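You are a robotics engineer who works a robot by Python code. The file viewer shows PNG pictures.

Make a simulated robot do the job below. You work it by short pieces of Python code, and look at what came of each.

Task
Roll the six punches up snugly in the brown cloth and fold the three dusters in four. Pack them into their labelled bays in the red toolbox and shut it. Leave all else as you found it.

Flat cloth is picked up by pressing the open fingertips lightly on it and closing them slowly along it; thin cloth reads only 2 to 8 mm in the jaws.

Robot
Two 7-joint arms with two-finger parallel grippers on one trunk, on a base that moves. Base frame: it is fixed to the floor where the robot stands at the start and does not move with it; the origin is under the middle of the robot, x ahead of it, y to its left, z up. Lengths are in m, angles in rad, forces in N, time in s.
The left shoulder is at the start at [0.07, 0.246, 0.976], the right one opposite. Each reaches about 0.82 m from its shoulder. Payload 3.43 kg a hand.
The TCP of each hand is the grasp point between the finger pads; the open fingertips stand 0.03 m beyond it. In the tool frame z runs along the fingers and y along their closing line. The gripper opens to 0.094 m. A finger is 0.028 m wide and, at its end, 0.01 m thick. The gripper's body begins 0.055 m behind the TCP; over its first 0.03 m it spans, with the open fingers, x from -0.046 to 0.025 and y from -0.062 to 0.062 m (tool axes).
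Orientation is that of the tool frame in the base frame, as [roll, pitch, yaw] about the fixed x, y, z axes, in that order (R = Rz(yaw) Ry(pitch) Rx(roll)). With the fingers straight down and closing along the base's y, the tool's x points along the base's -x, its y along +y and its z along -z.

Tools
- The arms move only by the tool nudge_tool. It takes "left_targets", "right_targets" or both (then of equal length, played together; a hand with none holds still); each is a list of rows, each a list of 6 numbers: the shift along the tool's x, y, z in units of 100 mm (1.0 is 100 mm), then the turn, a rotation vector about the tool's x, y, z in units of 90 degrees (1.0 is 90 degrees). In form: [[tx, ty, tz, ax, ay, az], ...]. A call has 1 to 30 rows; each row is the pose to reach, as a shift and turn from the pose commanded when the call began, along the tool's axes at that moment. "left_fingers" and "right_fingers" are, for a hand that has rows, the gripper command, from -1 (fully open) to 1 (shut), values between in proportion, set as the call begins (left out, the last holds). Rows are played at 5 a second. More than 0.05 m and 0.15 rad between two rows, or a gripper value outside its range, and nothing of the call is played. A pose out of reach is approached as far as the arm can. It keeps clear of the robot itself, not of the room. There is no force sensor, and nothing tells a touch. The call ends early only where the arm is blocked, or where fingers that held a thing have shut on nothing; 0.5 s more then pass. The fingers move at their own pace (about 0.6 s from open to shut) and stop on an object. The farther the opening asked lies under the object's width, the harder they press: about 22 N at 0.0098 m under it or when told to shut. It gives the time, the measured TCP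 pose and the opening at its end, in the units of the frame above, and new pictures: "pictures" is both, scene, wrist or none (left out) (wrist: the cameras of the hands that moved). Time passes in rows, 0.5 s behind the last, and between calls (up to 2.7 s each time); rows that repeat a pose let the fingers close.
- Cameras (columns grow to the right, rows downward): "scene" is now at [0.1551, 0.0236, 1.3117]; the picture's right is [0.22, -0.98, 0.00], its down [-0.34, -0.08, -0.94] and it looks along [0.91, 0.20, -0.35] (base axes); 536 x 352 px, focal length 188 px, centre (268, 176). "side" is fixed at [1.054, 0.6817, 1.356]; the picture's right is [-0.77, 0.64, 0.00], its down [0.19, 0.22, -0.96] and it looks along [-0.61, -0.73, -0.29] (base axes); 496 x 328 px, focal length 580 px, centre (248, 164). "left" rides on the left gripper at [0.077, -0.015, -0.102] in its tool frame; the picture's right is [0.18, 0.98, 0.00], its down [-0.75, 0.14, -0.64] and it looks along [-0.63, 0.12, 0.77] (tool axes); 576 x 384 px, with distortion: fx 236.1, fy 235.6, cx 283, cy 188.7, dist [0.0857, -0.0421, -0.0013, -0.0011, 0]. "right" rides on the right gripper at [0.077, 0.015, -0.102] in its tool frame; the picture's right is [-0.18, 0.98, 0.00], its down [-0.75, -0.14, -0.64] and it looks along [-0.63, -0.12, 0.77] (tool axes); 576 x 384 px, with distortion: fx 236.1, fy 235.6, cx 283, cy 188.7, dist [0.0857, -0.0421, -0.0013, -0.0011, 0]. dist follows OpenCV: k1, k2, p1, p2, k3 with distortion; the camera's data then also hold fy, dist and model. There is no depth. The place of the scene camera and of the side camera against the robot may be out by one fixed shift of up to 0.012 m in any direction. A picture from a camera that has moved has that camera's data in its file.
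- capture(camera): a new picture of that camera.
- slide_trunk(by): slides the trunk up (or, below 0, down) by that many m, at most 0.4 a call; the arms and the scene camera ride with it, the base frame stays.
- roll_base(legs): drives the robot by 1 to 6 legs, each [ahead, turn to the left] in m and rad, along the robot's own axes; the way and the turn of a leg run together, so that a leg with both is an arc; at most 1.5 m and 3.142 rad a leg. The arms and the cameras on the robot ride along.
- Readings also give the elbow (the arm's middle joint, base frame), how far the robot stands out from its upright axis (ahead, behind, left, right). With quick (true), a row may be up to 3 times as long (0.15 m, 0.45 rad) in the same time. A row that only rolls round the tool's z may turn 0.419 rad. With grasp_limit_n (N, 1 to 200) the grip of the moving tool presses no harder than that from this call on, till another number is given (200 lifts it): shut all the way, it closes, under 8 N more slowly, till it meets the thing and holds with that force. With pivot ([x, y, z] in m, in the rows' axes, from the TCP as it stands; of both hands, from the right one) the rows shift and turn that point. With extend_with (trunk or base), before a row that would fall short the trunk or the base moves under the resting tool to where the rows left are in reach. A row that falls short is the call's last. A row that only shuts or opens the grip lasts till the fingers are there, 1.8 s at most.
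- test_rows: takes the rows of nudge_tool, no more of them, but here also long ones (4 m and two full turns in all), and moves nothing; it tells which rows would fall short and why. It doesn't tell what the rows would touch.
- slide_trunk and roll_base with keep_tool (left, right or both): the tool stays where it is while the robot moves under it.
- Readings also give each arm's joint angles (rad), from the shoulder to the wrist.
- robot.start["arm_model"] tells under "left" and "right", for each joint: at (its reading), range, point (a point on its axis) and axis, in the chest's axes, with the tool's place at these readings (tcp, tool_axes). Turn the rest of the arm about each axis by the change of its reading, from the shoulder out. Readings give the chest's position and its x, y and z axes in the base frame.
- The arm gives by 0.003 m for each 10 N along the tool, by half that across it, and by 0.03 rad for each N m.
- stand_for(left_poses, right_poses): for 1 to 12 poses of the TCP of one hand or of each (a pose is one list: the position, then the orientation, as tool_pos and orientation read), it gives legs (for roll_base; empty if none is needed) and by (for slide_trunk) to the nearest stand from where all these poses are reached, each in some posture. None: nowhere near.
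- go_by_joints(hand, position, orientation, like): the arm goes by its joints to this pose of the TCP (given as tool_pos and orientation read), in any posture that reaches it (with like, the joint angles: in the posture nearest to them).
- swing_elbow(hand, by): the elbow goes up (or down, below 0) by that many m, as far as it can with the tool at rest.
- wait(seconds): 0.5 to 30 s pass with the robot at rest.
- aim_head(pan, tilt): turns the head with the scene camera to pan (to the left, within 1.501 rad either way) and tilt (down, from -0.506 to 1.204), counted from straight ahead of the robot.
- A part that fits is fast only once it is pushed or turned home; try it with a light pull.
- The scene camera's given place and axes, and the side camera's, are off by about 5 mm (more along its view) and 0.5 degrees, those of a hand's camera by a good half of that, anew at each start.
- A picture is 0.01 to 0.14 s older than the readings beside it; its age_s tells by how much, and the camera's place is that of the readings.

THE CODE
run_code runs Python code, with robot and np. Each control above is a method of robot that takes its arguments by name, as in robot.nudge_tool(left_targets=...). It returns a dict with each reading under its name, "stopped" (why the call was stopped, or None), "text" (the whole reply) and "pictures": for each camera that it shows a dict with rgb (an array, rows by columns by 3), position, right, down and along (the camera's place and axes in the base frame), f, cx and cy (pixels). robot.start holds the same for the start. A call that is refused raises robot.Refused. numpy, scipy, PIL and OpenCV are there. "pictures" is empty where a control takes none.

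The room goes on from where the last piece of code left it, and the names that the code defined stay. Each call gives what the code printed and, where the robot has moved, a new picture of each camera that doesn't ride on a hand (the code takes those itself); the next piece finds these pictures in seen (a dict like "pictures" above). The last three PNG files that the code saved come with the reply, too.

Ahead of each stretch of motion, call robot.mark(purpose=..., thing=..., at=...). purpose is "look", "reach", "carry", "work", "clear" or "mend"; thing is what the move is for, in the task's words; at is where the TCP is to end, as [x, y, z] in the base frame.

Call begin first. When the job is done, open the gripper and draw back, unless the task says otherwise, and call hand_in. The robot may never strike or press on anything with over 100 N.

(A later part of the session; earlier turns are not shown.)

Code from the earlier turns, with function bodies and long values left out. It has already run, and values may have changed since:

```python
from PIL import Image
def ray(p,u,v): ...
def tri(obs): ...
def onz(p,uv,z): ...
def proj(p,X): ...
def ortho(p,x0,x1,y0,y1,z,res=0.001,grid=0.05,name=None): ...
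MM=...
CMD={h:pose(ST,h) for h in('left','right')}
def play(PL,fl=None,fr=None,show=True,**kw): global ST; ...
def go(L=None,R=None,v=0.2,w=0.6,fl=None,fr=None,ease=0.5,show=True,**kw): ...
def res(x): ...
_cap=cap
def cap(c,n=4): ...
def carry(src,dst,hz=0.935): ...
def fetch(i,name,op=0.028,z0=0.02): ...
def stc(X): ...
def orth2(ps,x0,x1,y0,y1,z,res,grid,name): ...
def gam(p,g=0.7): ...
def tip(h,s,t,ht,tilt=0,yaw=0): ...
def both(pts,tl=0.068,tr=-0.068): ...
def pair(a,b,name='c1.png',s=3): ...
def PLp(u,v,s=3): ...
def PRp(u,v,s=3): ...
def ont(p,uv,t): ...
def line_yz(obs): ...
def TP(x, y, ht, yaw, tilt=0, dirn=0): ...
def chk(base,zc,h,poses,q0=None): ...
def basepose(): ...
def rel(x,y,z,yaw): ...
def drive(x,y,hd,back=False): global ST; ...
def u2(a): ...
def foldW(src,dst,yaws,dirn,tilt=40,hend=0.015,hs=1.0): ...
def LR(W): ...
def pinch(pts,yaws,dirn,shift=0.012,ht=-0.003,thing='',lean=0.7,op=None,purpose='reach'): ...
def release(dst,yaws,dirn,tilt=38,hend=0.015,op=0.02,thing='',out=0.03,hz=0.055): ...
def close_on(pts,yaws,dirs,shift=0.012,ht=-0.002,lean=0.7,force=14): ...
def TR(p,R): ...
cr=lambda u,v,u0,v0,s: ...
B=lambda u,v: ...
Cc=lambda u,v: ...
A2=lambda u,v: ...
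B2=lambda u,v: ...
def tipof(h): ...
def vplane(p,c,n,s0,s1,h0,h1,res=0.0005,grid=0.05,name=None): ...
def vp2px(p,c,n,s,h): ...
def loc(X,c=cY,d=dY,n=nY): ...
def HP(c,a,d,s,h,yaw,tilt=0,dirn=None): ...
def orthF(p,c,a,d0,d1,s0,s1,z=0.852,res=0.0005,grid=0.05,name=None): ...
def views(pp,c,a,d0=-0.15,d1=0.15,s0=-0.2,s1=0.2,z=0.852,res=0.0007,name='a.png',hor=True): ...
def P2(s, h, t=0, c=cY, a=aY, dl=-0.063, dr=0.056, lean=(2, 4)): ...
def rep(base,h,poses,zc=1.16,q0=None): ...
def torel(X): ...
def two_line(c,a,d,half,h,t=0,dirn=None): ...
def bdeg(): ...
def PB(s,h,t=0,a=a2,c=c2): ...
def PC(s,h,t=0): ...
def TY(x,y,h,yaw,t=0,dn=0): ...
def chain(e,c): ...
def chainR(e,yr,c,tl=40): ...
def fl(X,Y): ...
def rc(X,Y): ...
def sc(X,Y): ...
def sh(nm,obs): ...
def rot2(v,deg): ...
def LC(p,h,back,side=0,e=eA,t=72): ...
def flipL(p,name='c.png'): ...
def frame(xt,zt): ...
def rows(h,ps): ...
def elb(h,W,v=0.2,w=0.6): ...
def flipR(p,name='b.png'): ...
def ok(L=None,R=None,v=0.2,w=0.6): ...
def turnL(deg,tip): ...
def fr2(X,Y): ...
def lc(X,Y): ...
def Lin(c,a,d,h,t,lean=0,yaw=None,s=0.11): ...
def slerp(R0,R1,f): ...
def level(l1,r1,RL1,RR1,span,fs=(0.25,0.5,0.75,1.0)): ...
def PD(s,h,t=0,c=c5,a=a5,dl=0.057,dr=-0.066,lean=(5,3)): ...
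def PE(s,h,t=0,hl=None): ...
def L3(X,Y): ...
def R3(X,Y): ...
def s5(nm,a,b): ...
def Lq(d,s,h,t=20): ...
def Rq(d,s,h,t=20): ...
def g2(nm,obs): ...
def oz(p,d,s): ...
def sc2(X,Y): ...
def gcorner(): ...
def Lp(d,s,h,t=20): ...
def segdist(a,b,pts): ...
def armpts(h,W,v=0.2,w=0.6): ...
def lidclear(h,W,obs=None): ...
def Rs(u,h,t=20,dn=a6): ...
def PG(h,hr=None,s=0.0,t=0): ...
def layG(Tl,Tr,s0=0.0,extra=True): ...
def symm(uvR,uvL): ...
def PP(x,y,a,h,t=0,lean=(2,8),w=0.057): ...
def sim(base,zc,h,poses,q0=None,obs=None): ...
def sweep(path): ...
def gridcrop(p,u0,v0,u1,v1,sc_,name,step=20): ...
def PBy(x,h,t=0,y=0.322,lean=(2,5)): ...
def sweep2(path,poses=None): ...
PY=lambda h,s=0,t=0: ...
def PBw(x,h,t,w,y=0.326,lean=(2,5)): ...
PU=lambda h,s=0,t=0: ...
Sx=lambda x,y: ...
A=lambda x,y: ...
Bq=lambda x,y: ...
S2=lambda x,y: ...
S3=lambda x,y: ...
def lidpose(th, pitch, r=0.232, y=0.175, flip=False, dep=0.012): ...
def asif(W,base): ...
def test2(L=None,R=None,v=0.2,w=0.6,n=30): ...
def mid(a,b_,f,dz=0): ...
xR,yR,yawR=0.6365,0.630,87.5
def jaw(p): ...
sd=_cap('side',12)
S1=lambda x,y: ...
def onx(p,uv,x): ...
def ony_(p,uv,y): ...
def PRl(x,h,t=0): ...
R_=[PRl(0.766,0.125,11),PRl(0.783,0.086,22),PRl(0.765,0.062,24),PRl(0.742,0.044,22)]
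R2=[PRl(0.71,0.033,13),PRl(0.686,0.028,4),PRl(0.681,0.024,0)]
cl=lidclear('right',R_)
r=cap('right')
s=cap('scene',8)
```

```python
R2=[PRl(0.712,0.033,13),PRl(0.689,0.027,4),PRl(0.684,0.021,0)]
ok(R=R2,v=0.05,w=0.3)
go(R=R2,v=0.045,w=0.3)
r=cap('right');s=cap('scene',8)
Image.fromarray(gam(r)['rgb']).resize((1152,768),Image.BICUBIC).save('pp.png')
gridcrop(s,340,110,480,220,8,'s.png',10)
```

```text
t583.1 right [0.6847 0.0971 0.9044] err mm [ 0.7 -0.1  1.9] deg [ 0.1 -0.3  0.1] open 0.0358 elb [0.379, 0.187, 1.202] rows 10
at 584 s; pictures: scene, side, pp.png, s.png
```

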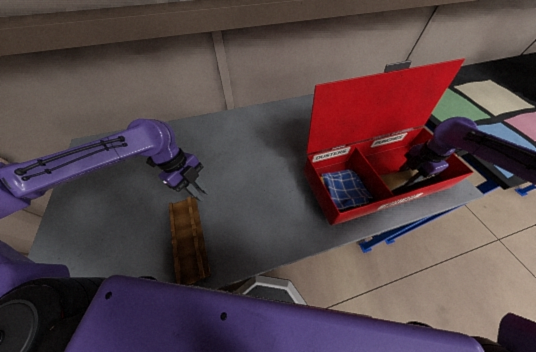

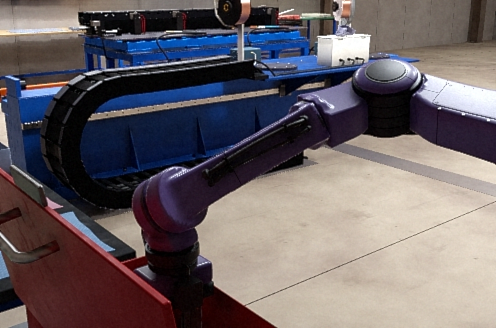

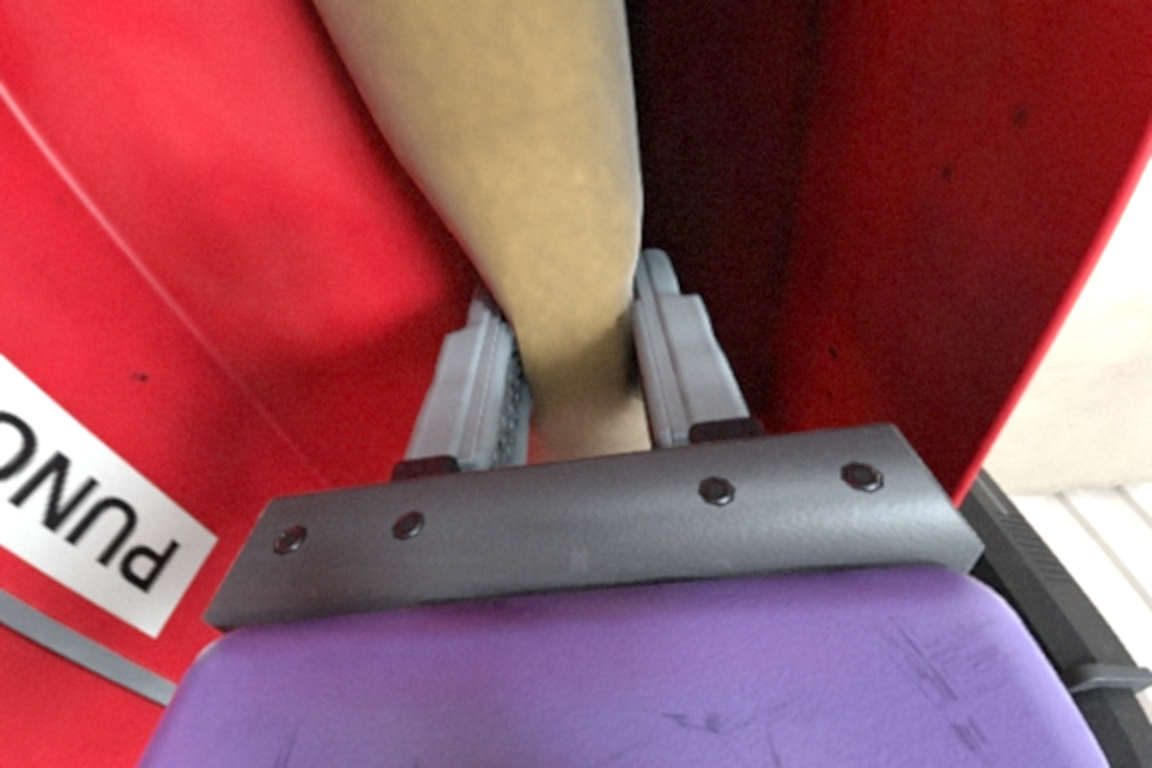

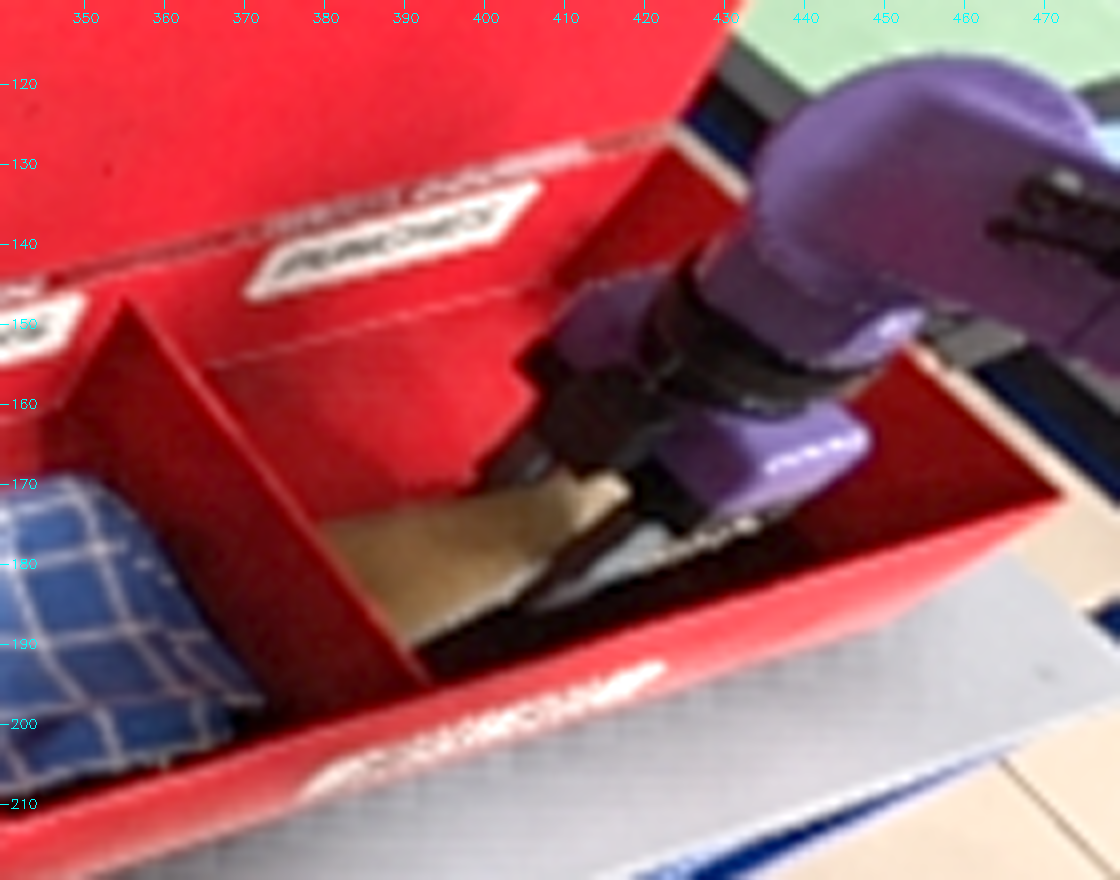

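```python
robot.mark(purpose='clear',thing='the roll of punches',at=[0.69,0.09,1.05])
play({'right':[PRl(0.684,0.0215,0)]*2},fr=0.05)
R_=[PRl(0.684,0.028,0),PRl(0.686,0.08,0),PRl(0.70,0.17,0)]
go(R=R_,v=[0.015,0.07,0.12],fr=0.072,ease=0.4)
r=cap('right',8);s=cap('scene',8)
Image.fromarray(gam(r)['rgb']).resize((1152,768),Image.BICUBIC).save('pp.png')
gridcrop(s,340,110,480,220,8,'s.png',10)
Image.fromarray(np.vstack([ortho(gam(p),0.60,0.80,-0.08,0.25,0.868,0.0004,0.02) for p in (r,s)])).save('a.png')
```

```text
t585.5 right [0.6839 0.0964 0.9025] err mm [-0.1 -0.8 -0.5] deg [ 0.2 -0.3  0.1] open 0.0499 elb [0.379, 0.187, 1.202] rows 2
t588.5 right [0.7    0.0958 1.0514] err mm [ 0.  -1.  -0.1] deg [ 0.2 -0.3  0.1] open 0.072 elb [0.38, 0.199, 1.252] rows 12
at 589 s; pictures: scene, side, pp.png, s.png, a.png
```

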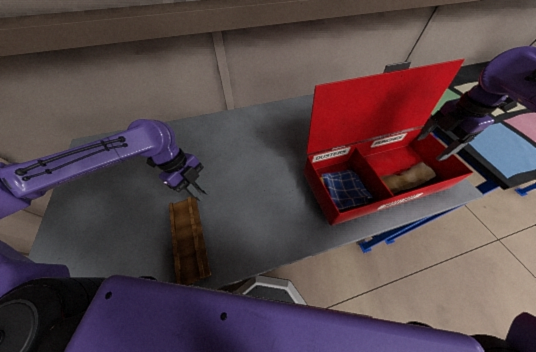

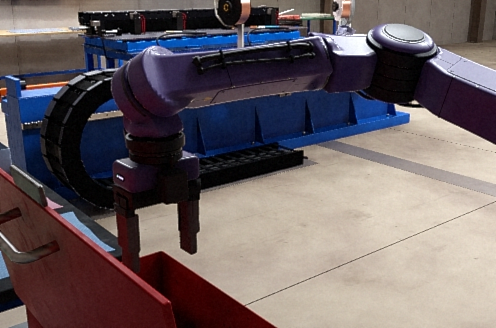

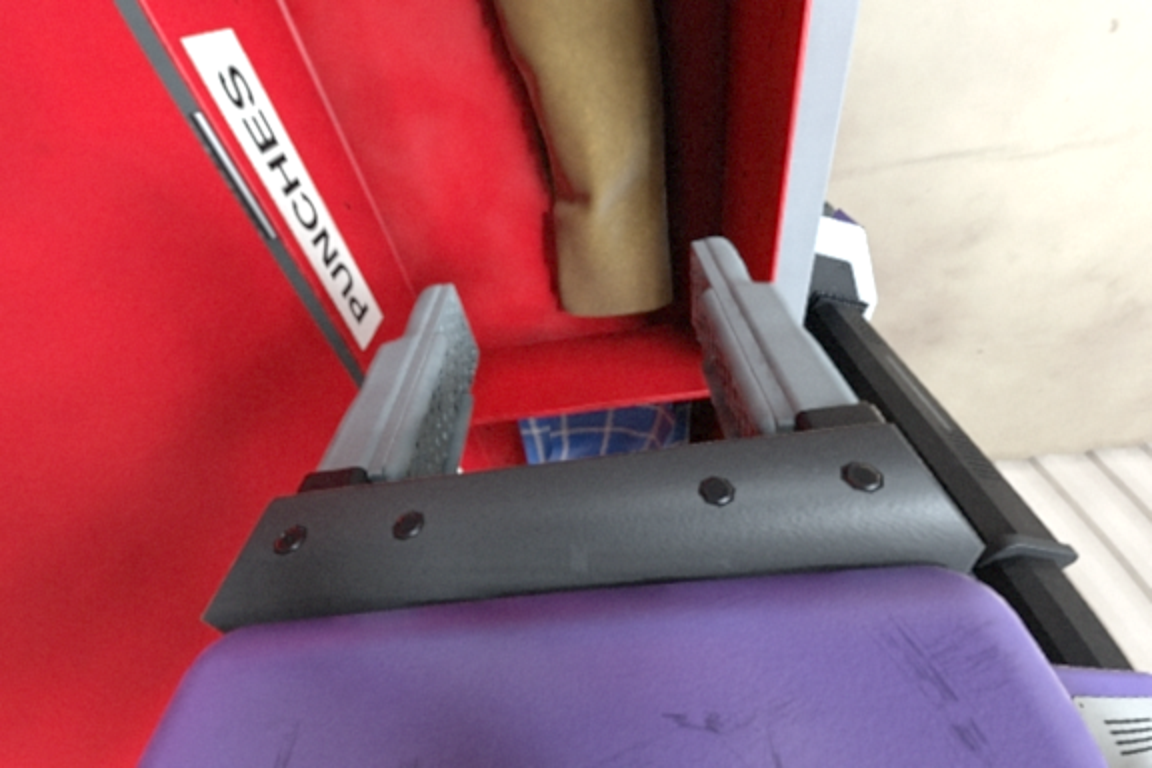

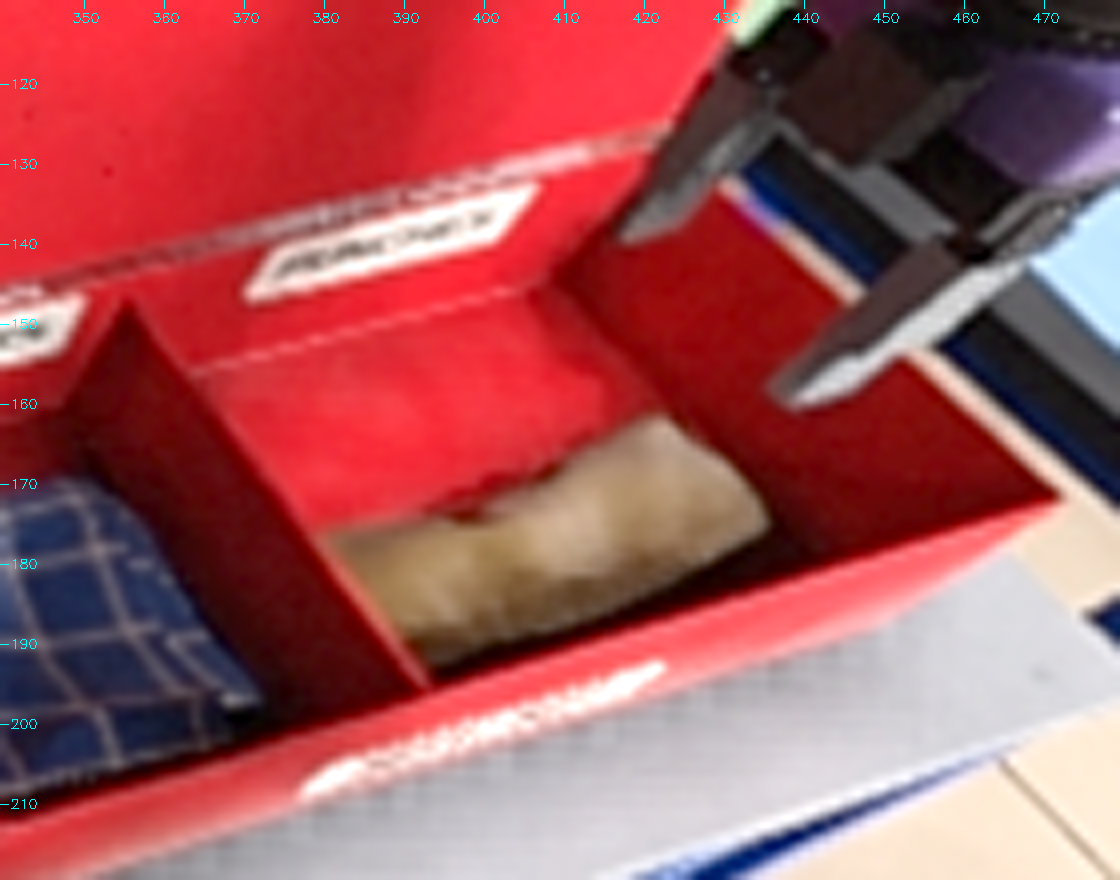

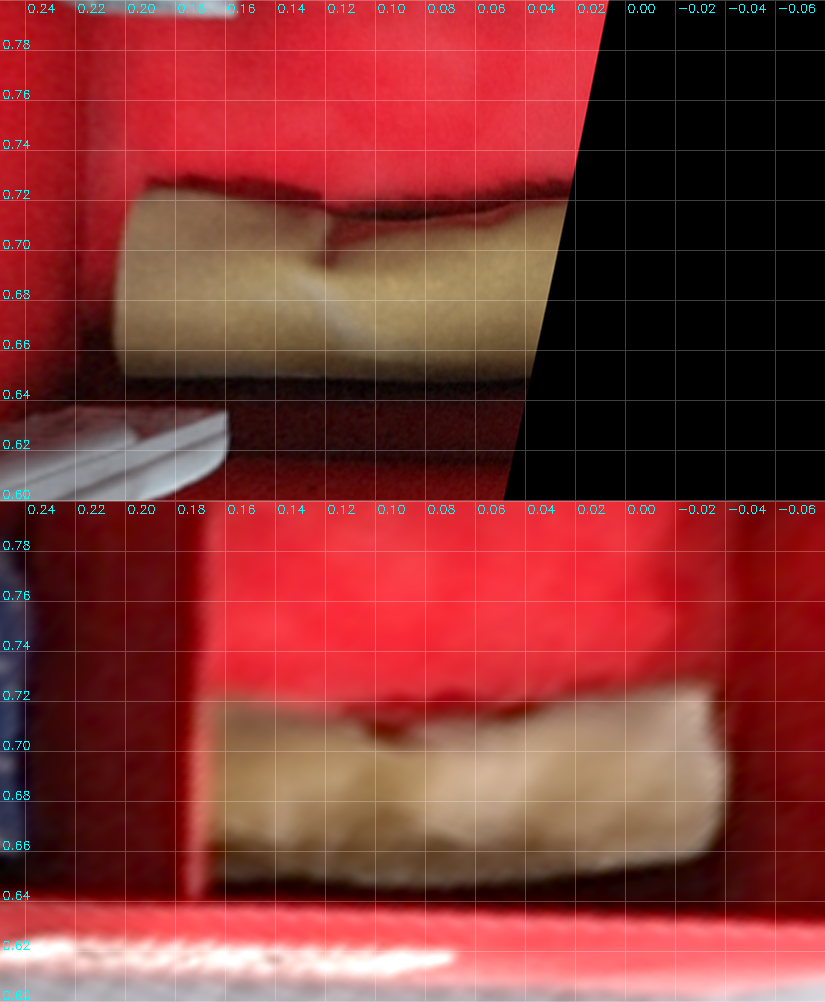

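```python
rroll,sroll=r,s
aL=-1.6;uL=np.r_[u2(aL),0];vL=np.r_[u2(aL+90),0];ZZ=np.array([0,0,1.0])
H0=np.array([0.841,0.413,0.954])-vL*0.238
RE=0.2415
def Ept(th,r=None):
    t=np.radians(th);return H0+(RE if r is None else r)*(-np.cos(t)*uL+np.sin(t)*ZZ)
def lp(th,p,d,o=0.0):
    # tab end E lies d inside the fingertips and o toward the far (upper) finger from the middle line
    R=TP(0,0,0,aL+90,p,aL+180)[1];f=R[:,2];t=np.radians(p);n=np.cos(t)*uL+np.sin(t)*ZZ
    return TR(Ept(th)+d*f-o*n,R)
print(H0,Ept(101.5),Ept(0),lp(101.5,20,0.0)[1].round(2))
app=[TP(0.745,0.135,0.30,88.4,10,178.4),TP(0.82,0.168,0.355,88.4,18,178.4),lp(101.5,20,-0.022,0.004)]
ins=[lp(101.5,20,0.018,0.004)]
arc=[lp(th,20+55*(101.5-th)/101.5,0.0145+0.004*th/101.5,0.004) for th in (92,80,68,56,44,32,20,10,4,0)]
out=[lp(0,75,-0.04,0.004)]
print(test2(R=app+ins+arc+out));print(test2(R=app+ins))
E,C,Q,EL=sim(bdeg(),1.162,'right',app+ins+arc+out);m=MM['right']['rng'];print(E.max(),np.minimum(Q-m[:,0],m[:,1]-Q).min(0).round(2));print(EL.round(2)[[0,2,3,6,9,13,14]])
print(lidclear('right',app))
```

```text
[0.83435465 0.17509279 0.954     ] [0.88248323 0.17374844 1.19065182] [0.59294881 0.18183587 0.954     ] [[-0.03 -0.94  0.34]
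 [-1.    0.03 -0.01]
 [ 0.   -0.34 -0.94]]
every row is in reach
every row is in reach
0.0001821492535732475 [0.5  0.08 1.44 0.18 1.53 0.94 0.31]
[[0.39 0.22 1.3 ]
 [0.5  0.28 1.3 ]
 [0.5  0.28 1.29]
 [0.29 0.2  1.25]
 [0.15 0.26 1.07]
 [0.11 0.37 1.  ]
 [0.07 0.39 1.06]]
[0.343 0.149 0.065 0.145]
at 589 s; pictures: scene, side
```

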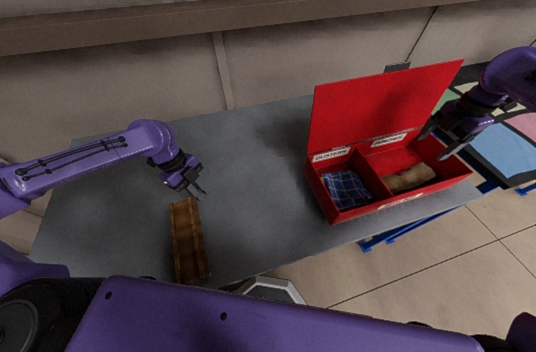

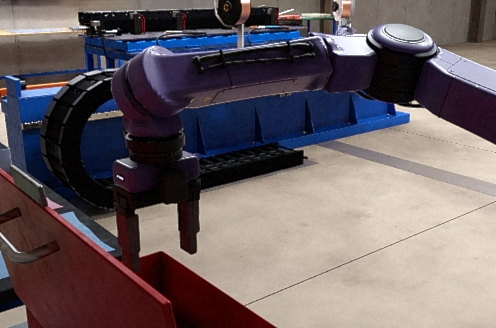

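```python
robot.mark(purpose='reach',thing='the toolbox lid',at=[float(x) for x in ins[0][0]])
go(R=app,v=[0.18,0.16,0.08],fr=0.024)
r=cap('right',8);s=cap('scene',8);sd=_cap('side',8)
im=gam(r);Image.fromarray(im['rgb']).resize((1440,960),Image.BICUBIC).save('pp.png')
gridcrop(r,200,40,400,230,5,'a.png')
gridcrop(sd,0,100,120,230,7,'c.png',10)
print(proj(r,[Ept(101.5)-0.04*vL,Ept(101.5)+0.04*vL,Ept(101.5,0.2215)-0.04*vL]))
```

```text
t591.9 right [0.8612 0.174  1.2381] err mm [ 0.3 -0.3 -0. ] deg [0.1 0.1 0.2] open 0.0237 elb [0.498, 0.283, 1.306] rows 13
[[266.90016569  76.57022981]
 [288.77849678 179.54289069]
 [283.80281941  65.62458386]]
at 592 s; pictures: scene, side, pp.png, a.png, c.png
```

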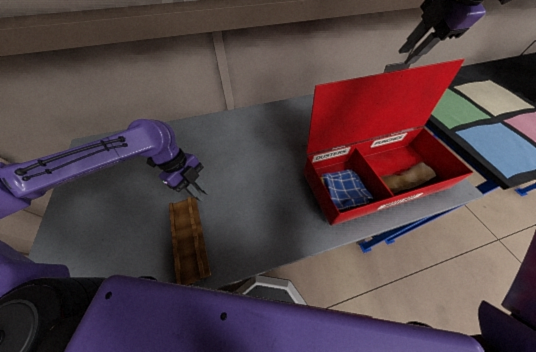

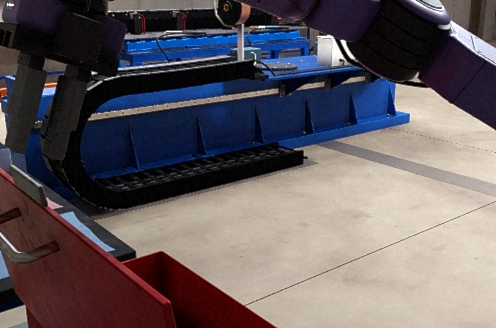

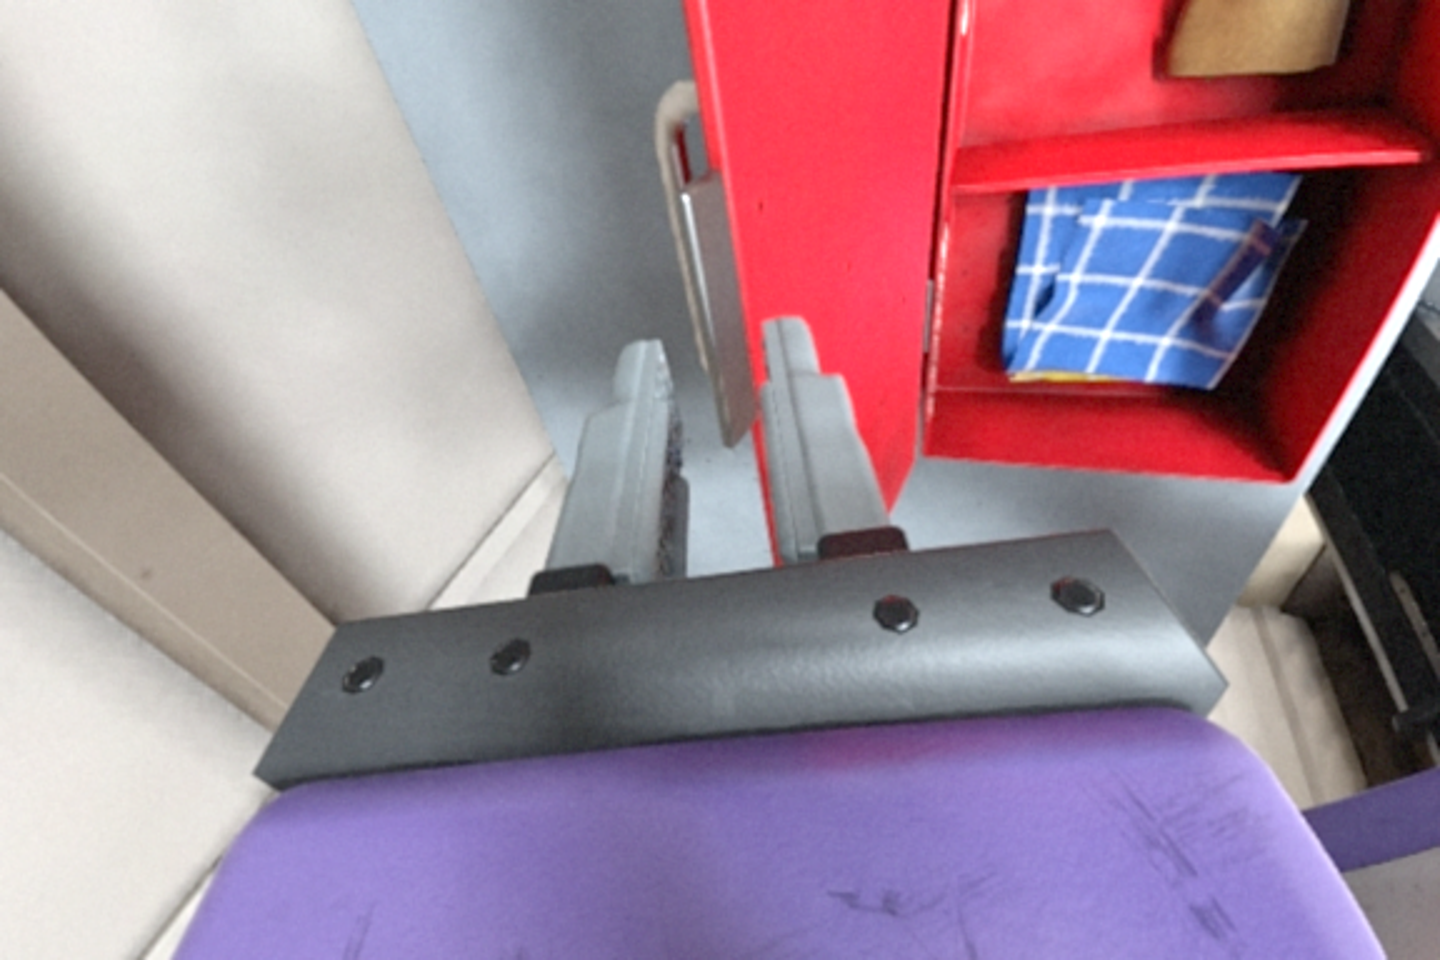

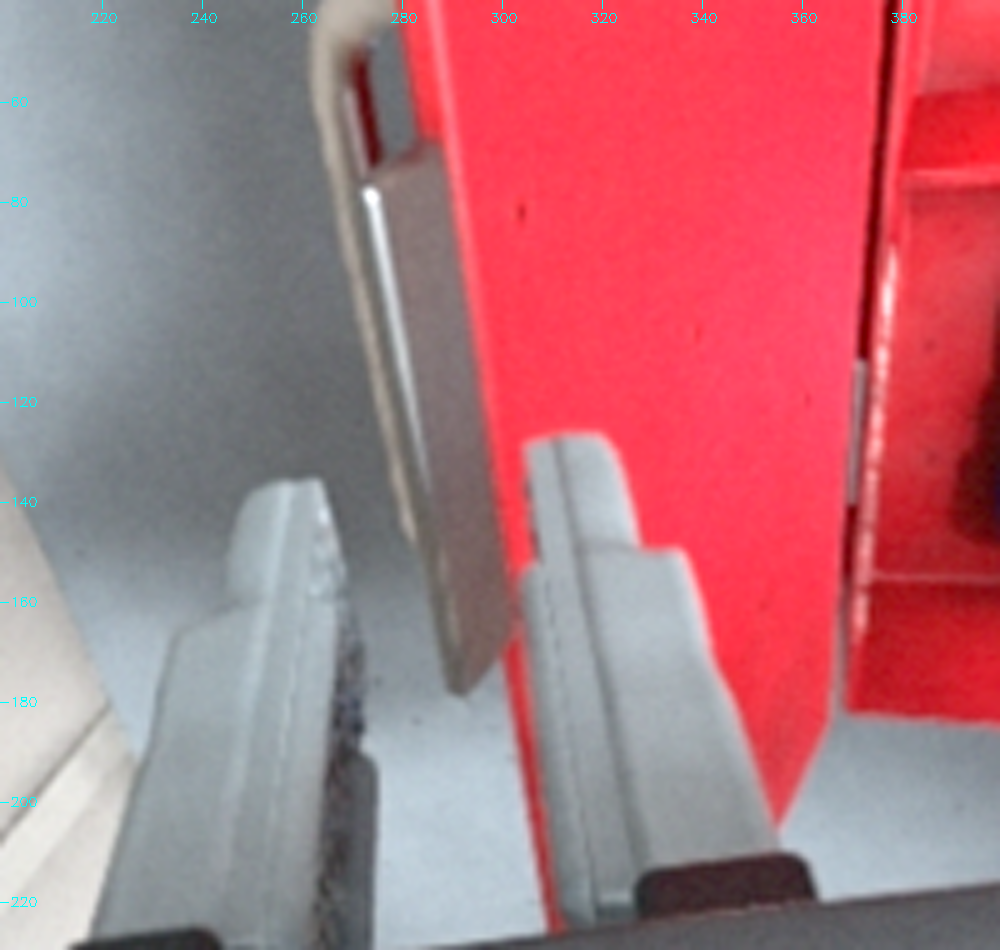

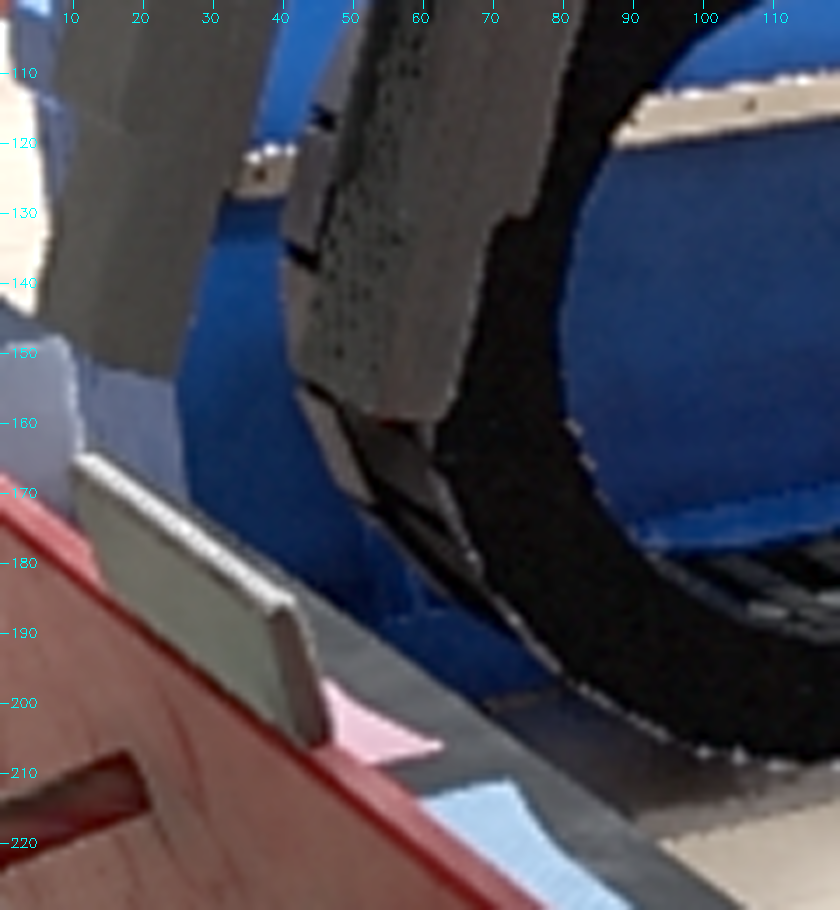

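```python
A=lambda x,y:(r,(200+x/5-0.5,40+y/5-0.5))
S2=lambda x,y:(sd,(x/7-0.5,100+y/7-0.5))
print('tab R',tri([A(368,188),S2(84,455)]),'tab L',tri([A(458,694),S2(283,607)]))
for z in (1.187,1.19,1.193):print(z,onz(*A(368,188),z).round(4),onz(*A(458,694),z).round(4),onz(*A(440,142),z-0.0195).round(4))
print('lid edge',onz(*A(440,10),1.1705).round(4),onz(*A(550,925),1.1705).round(4))
print('rim BL',onz(*A(846,712),0.95).round(4),'rim FL',onz(r,(1295/2.5,482/2.5),0.95).round(4),'front rim',onz(r,(1438/2.5,222/2.5),0.95).round(4))
print('hinge pin',onz(*A(860,362),0.954).round(4),onz(*A(851,503),0.954).round(4))
```

```text
tab R (array([0.8825, 0.1327, 1.1918]), [0.0055, 0.0055]) tab L (array([0.8852, 0.2099, 1.1921]), [0.0047, 0.0047])
1.187 [0.8791 0.1355 1.187 ] [0.8831 0.2153 1.187 ] [0.8765 0.1364 1.1675]
1.19 [0.8777 0.1347 1.19  ] [0.8816 0.2128 1.19  ] [0.8753 0.1356 1.1705]
1.193 [0.8763 0.1338 1.193 ] [0.8801 0.2103 1.193 ] [0.8741 0.1349 1.1735]
lid edge [0.8724 0.1214 1.1705] [0.8825 0.2934 1.1705]
rim BL [0.8387 0.4114 0.95  ] rim FL [0.6211 0.4183 0.95  ] front rim [0.616  0.2551 0.95  ]
hinge pin [0.8377 0.2673 0.954 ] [0.8388 0.3166 0.954 ]
at 592 s; pictures: none, as the robot has not moved
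```

```python
RE=0.24;th0=101.0;wj=0.026
def la(th):
    f=th/th0;o=np.interp(th,[0,60,85,th0],[-0.010,-0.010,0.004,0.006])
    return lp(th,20+55*(1-f),0.014+0.004*f,o)
def tips(P,w=wj):
    p,R=P;t=p+0.03*R[:,2];y=R[:,1]   # tool y points to the near/lower finger
    return [(t+k*y)[[0,2]].round(4) for k in (w/2+0.01,w/2,-w/2,-w/2-0.01)]
for th in (101,12,6,3,0):print(th,Ept(th)[[0,2]].round(4),tips(la(th)))
W=[lp(th0,20,0.0,0.006),la(th0)]+[la(th) for th in (94,84,72,60,48,36,24,12)]
ok(R=W+[la(5),la(0)],v=0.1,w=0.5)
go(R=W[:2],v=[0.05,0.04],fr=wj,ease=0.3)
r1=cap('right')
robot.mark(purpose='work',thing='the toolbox lid',at=[float(x) for x in la(0)[0]])
go(R=W[2:],v=[0.05,0.08]+[0.11]*6,w=0.5,ease=0.6)
r=cap('right',8);s=cap('scene',8)
Image.fromarray(np.hstack([gam(p)['rgb'][0:260,130:450] for p in (r1,r)])).resize((1600,650),Image.BICUBIC).save('pp.png')
gridcrop(s,290,100,536,260,5,'s.png',20)
```

```text
101 [0.8801 1.1896] [array([0.859 , 1.1628]), array([0.8684, 1.1662]), array([0.8929, 1.1751]), array([0.9023, 1.1785])]
12 [0.5997 1.0039] [array([0.6084, 0.9865]), array([0.612 , 0.9958]), array([0.6216, 1.02  ]), array([0.6253, 1.0293])]
6 [0.5958 0.9791] [array([0.6052, 0.9623]), array([0.6083, 0.9718]), array([0.6165, 0.9965]), array([0.6196, 1.006 ])]
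3 [0.5948 0.9666] [array([0.6046, 0.9501]), array([0.6074, 0.9596]), array([0.6149, 0.9846]), array([0.6177, 0.9941])]
0 [0.5944 0.954 ] [array([0.6046, 0.9378]), array([0.6072, 0.9475]), array([0.6139, 0.9726]), array([0.6165, 0.9823])]
t593.7 right [0.8703 0.1734 1.1991] err mm [-0.1 -0.7  0.3] deg [0.1 0.2 0.2] open 0.0266 elb [0.496, 0.271, 1.293] rows 7
t598.7 right [0.5892 0.1814 1.0177] err mm [ 0.3 -0.5 -1.2] deg [-0.1 -0.2  0.1] open 0.0275 elb [0.119, 0.334, 1.017] rows 23
at 599 s; pictures: scene, side, pp.png, s.png
```

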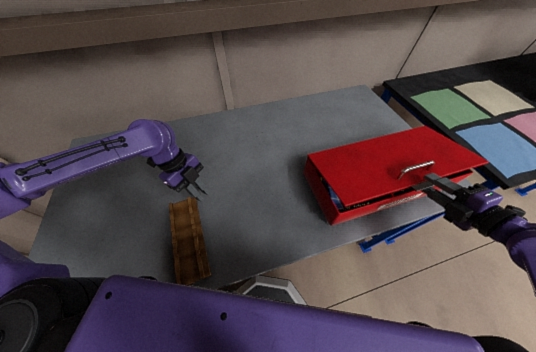

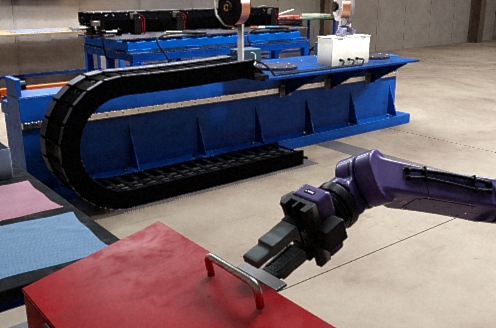

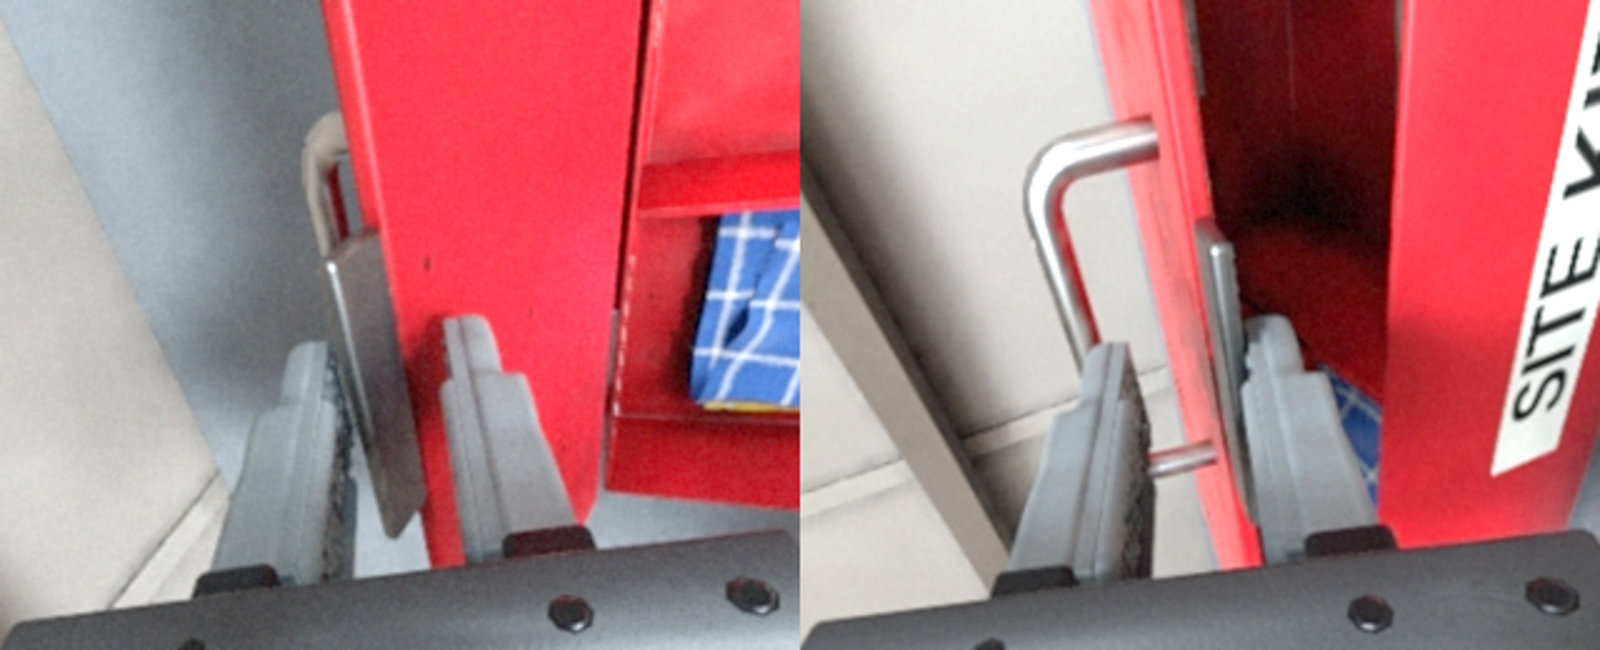

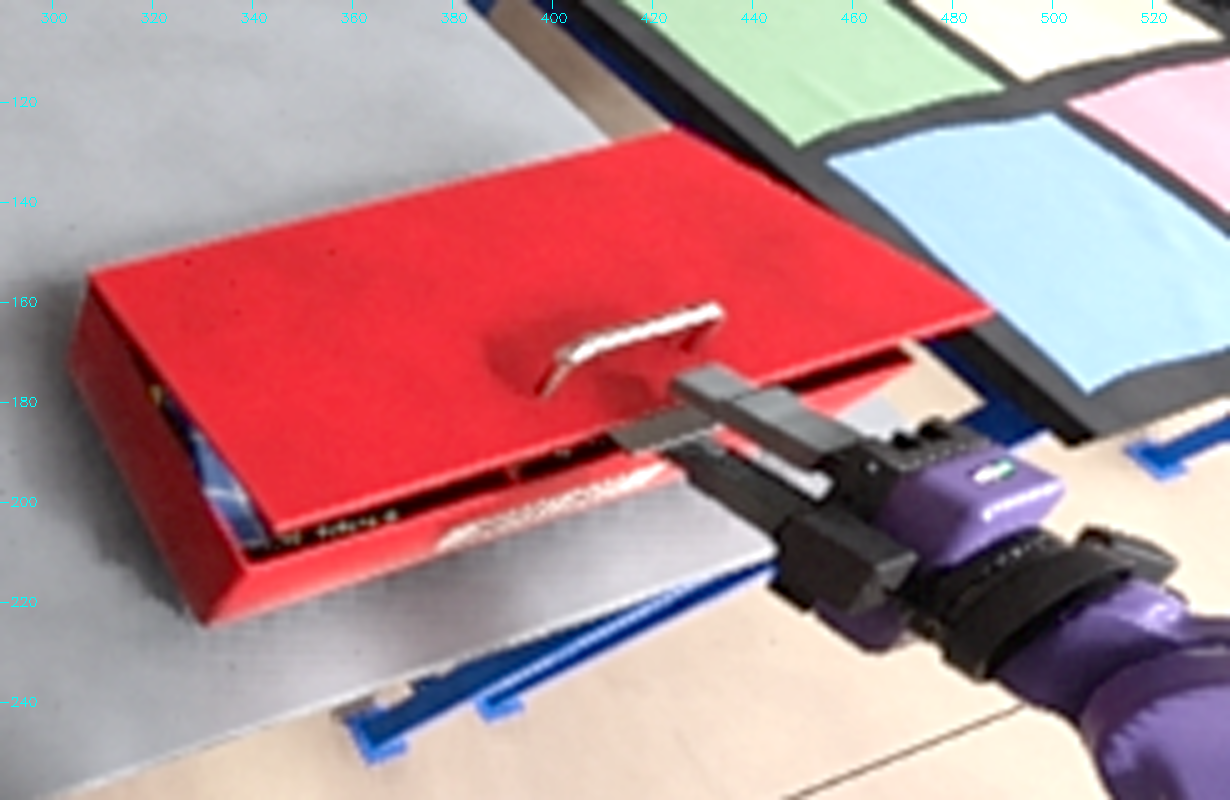

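```python
p0,R0=la(0)
low=(p0-0.006*ZZ,R0)
W=[la(6),la(1.5),low]
back=[(low[0]-0.045*R0[:,2],R0),(low[0]-0.09*R0[:,2]+0.07*ZZ,TP(0,0,0,aL+90,62,aL+180)[1])]
print(test2(R=W+back,v=0.06))
ok(R=W,v=0.04)
go(R=W,v=[0.05,0.03,0.015],ease=0.3)
r=cap('right',8);s=cap('scene',8);sd=_cap('side',4)
Image.fromarray(gam(r)['rgb']).resize((1440,960),Image.BICUBIC).save('pp.png')
gridcrop(s,290,100,536,260,5,'s.png',20)
```

```text
every row is in reach
t601.4 right [0.5815 0.1818 0.9619] err mm [-0.1 -0.4  0.1] deg [-0.1  0.3 -0. ] open 0.0266 elb [0.103, 0.345, 1.031] rows 12
at 601 s; pictures: scene, side, pp.png, s.png
```

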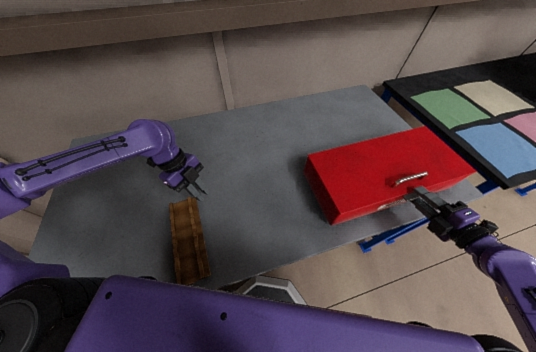

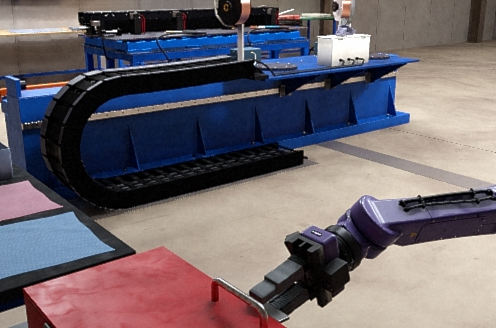

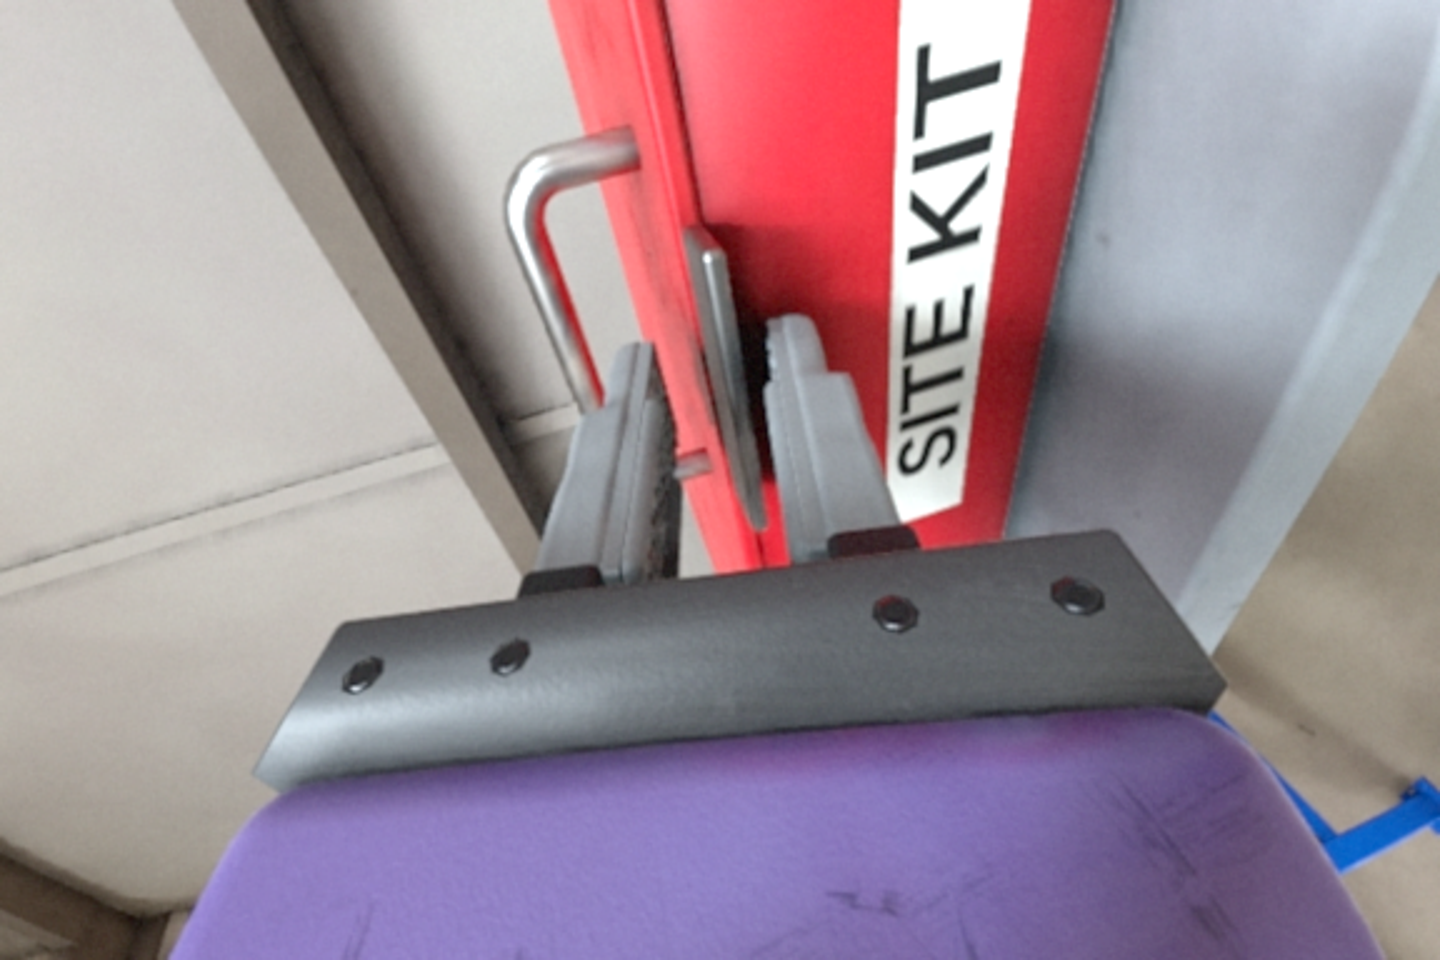

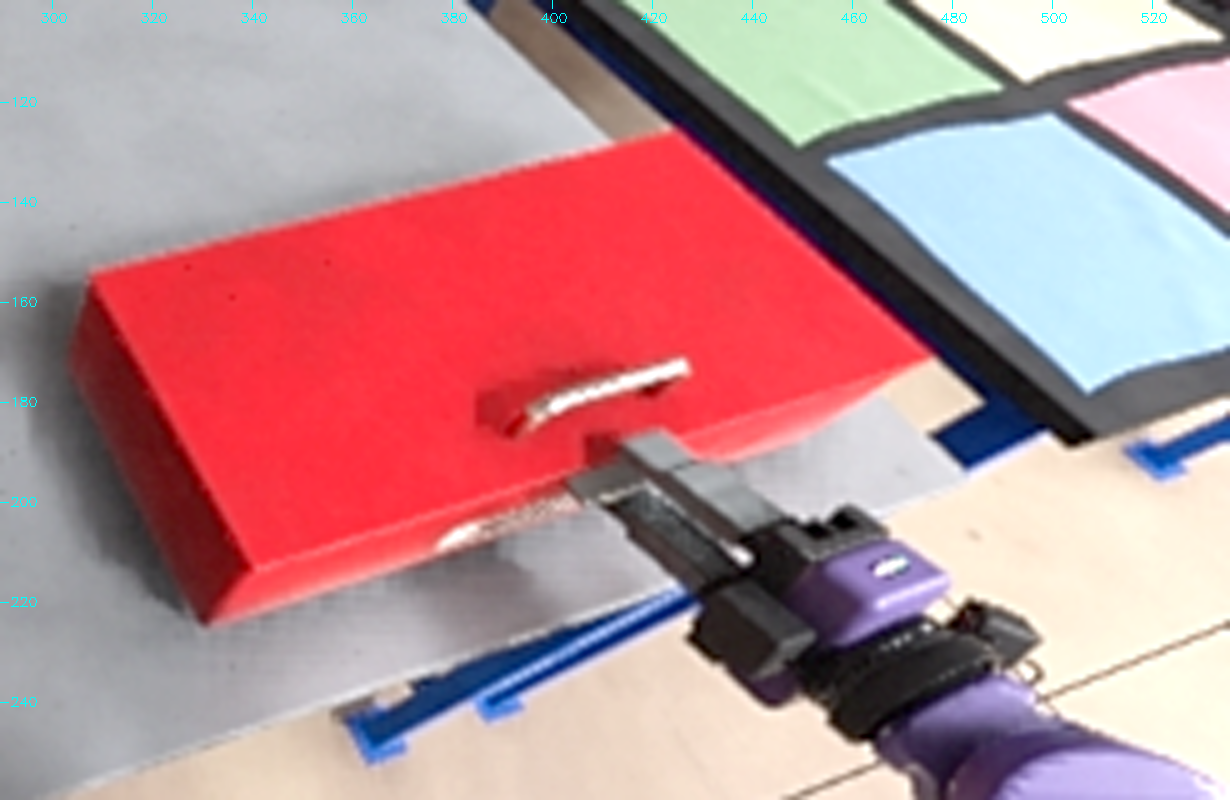

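```python
pl,Rl=CMD['left']
L_=[(pl+0.04*ZZ,Rl),(pl+0.12*ZZ,Rl)]
ok(L=L_,R=back,v=0.1)
robot.mark(purpose='clear',thing='the toolbox lid',at=[float(x) for x in back[-1][0]])
go(L=L_,R=back,v=[0.07,0.12],fl=0.094,fr=0.094,ease=0.4)
r=cap('right',4);s=cap('scene',8);l=cap('left',4)
Image.fromarray(gam(s)['rgb']).resize((1608,1056),Image.BICUBIC).save('s.png')
Image.fromarray(np.hstack([gam(l)['rgb'],gam(r)['rgb']])).resize((1728,576),Image.BICUBIC).save('pp.png')
Image.fromarray(np.vstack([ortho(gam(p),0.55,0.95,-0.15,1.05,0.86,0.0008,0.05) for p in (robot.start['pictures']['scene'],s)])).save('a.png')
```

```text
t604.0 left [0.8223 0.7781 1.0751] err mm [-0.4 -0.5  0.8] deg [ 0.1 -0.1 -0.1] open 0.0938 elb [0.749, 1.124, 1.187] rows 10
t604.0 right [0.4946 0.184  1.0552] err mm [-0.1 -0.6  0.1] deg [ 0.1 -0.2 -0.1] open 0.0938 elb [0.054, 0.384, 1.131] rows 10
at 604 s; pictures: scene, side, s.png, pp.png, a.png
```

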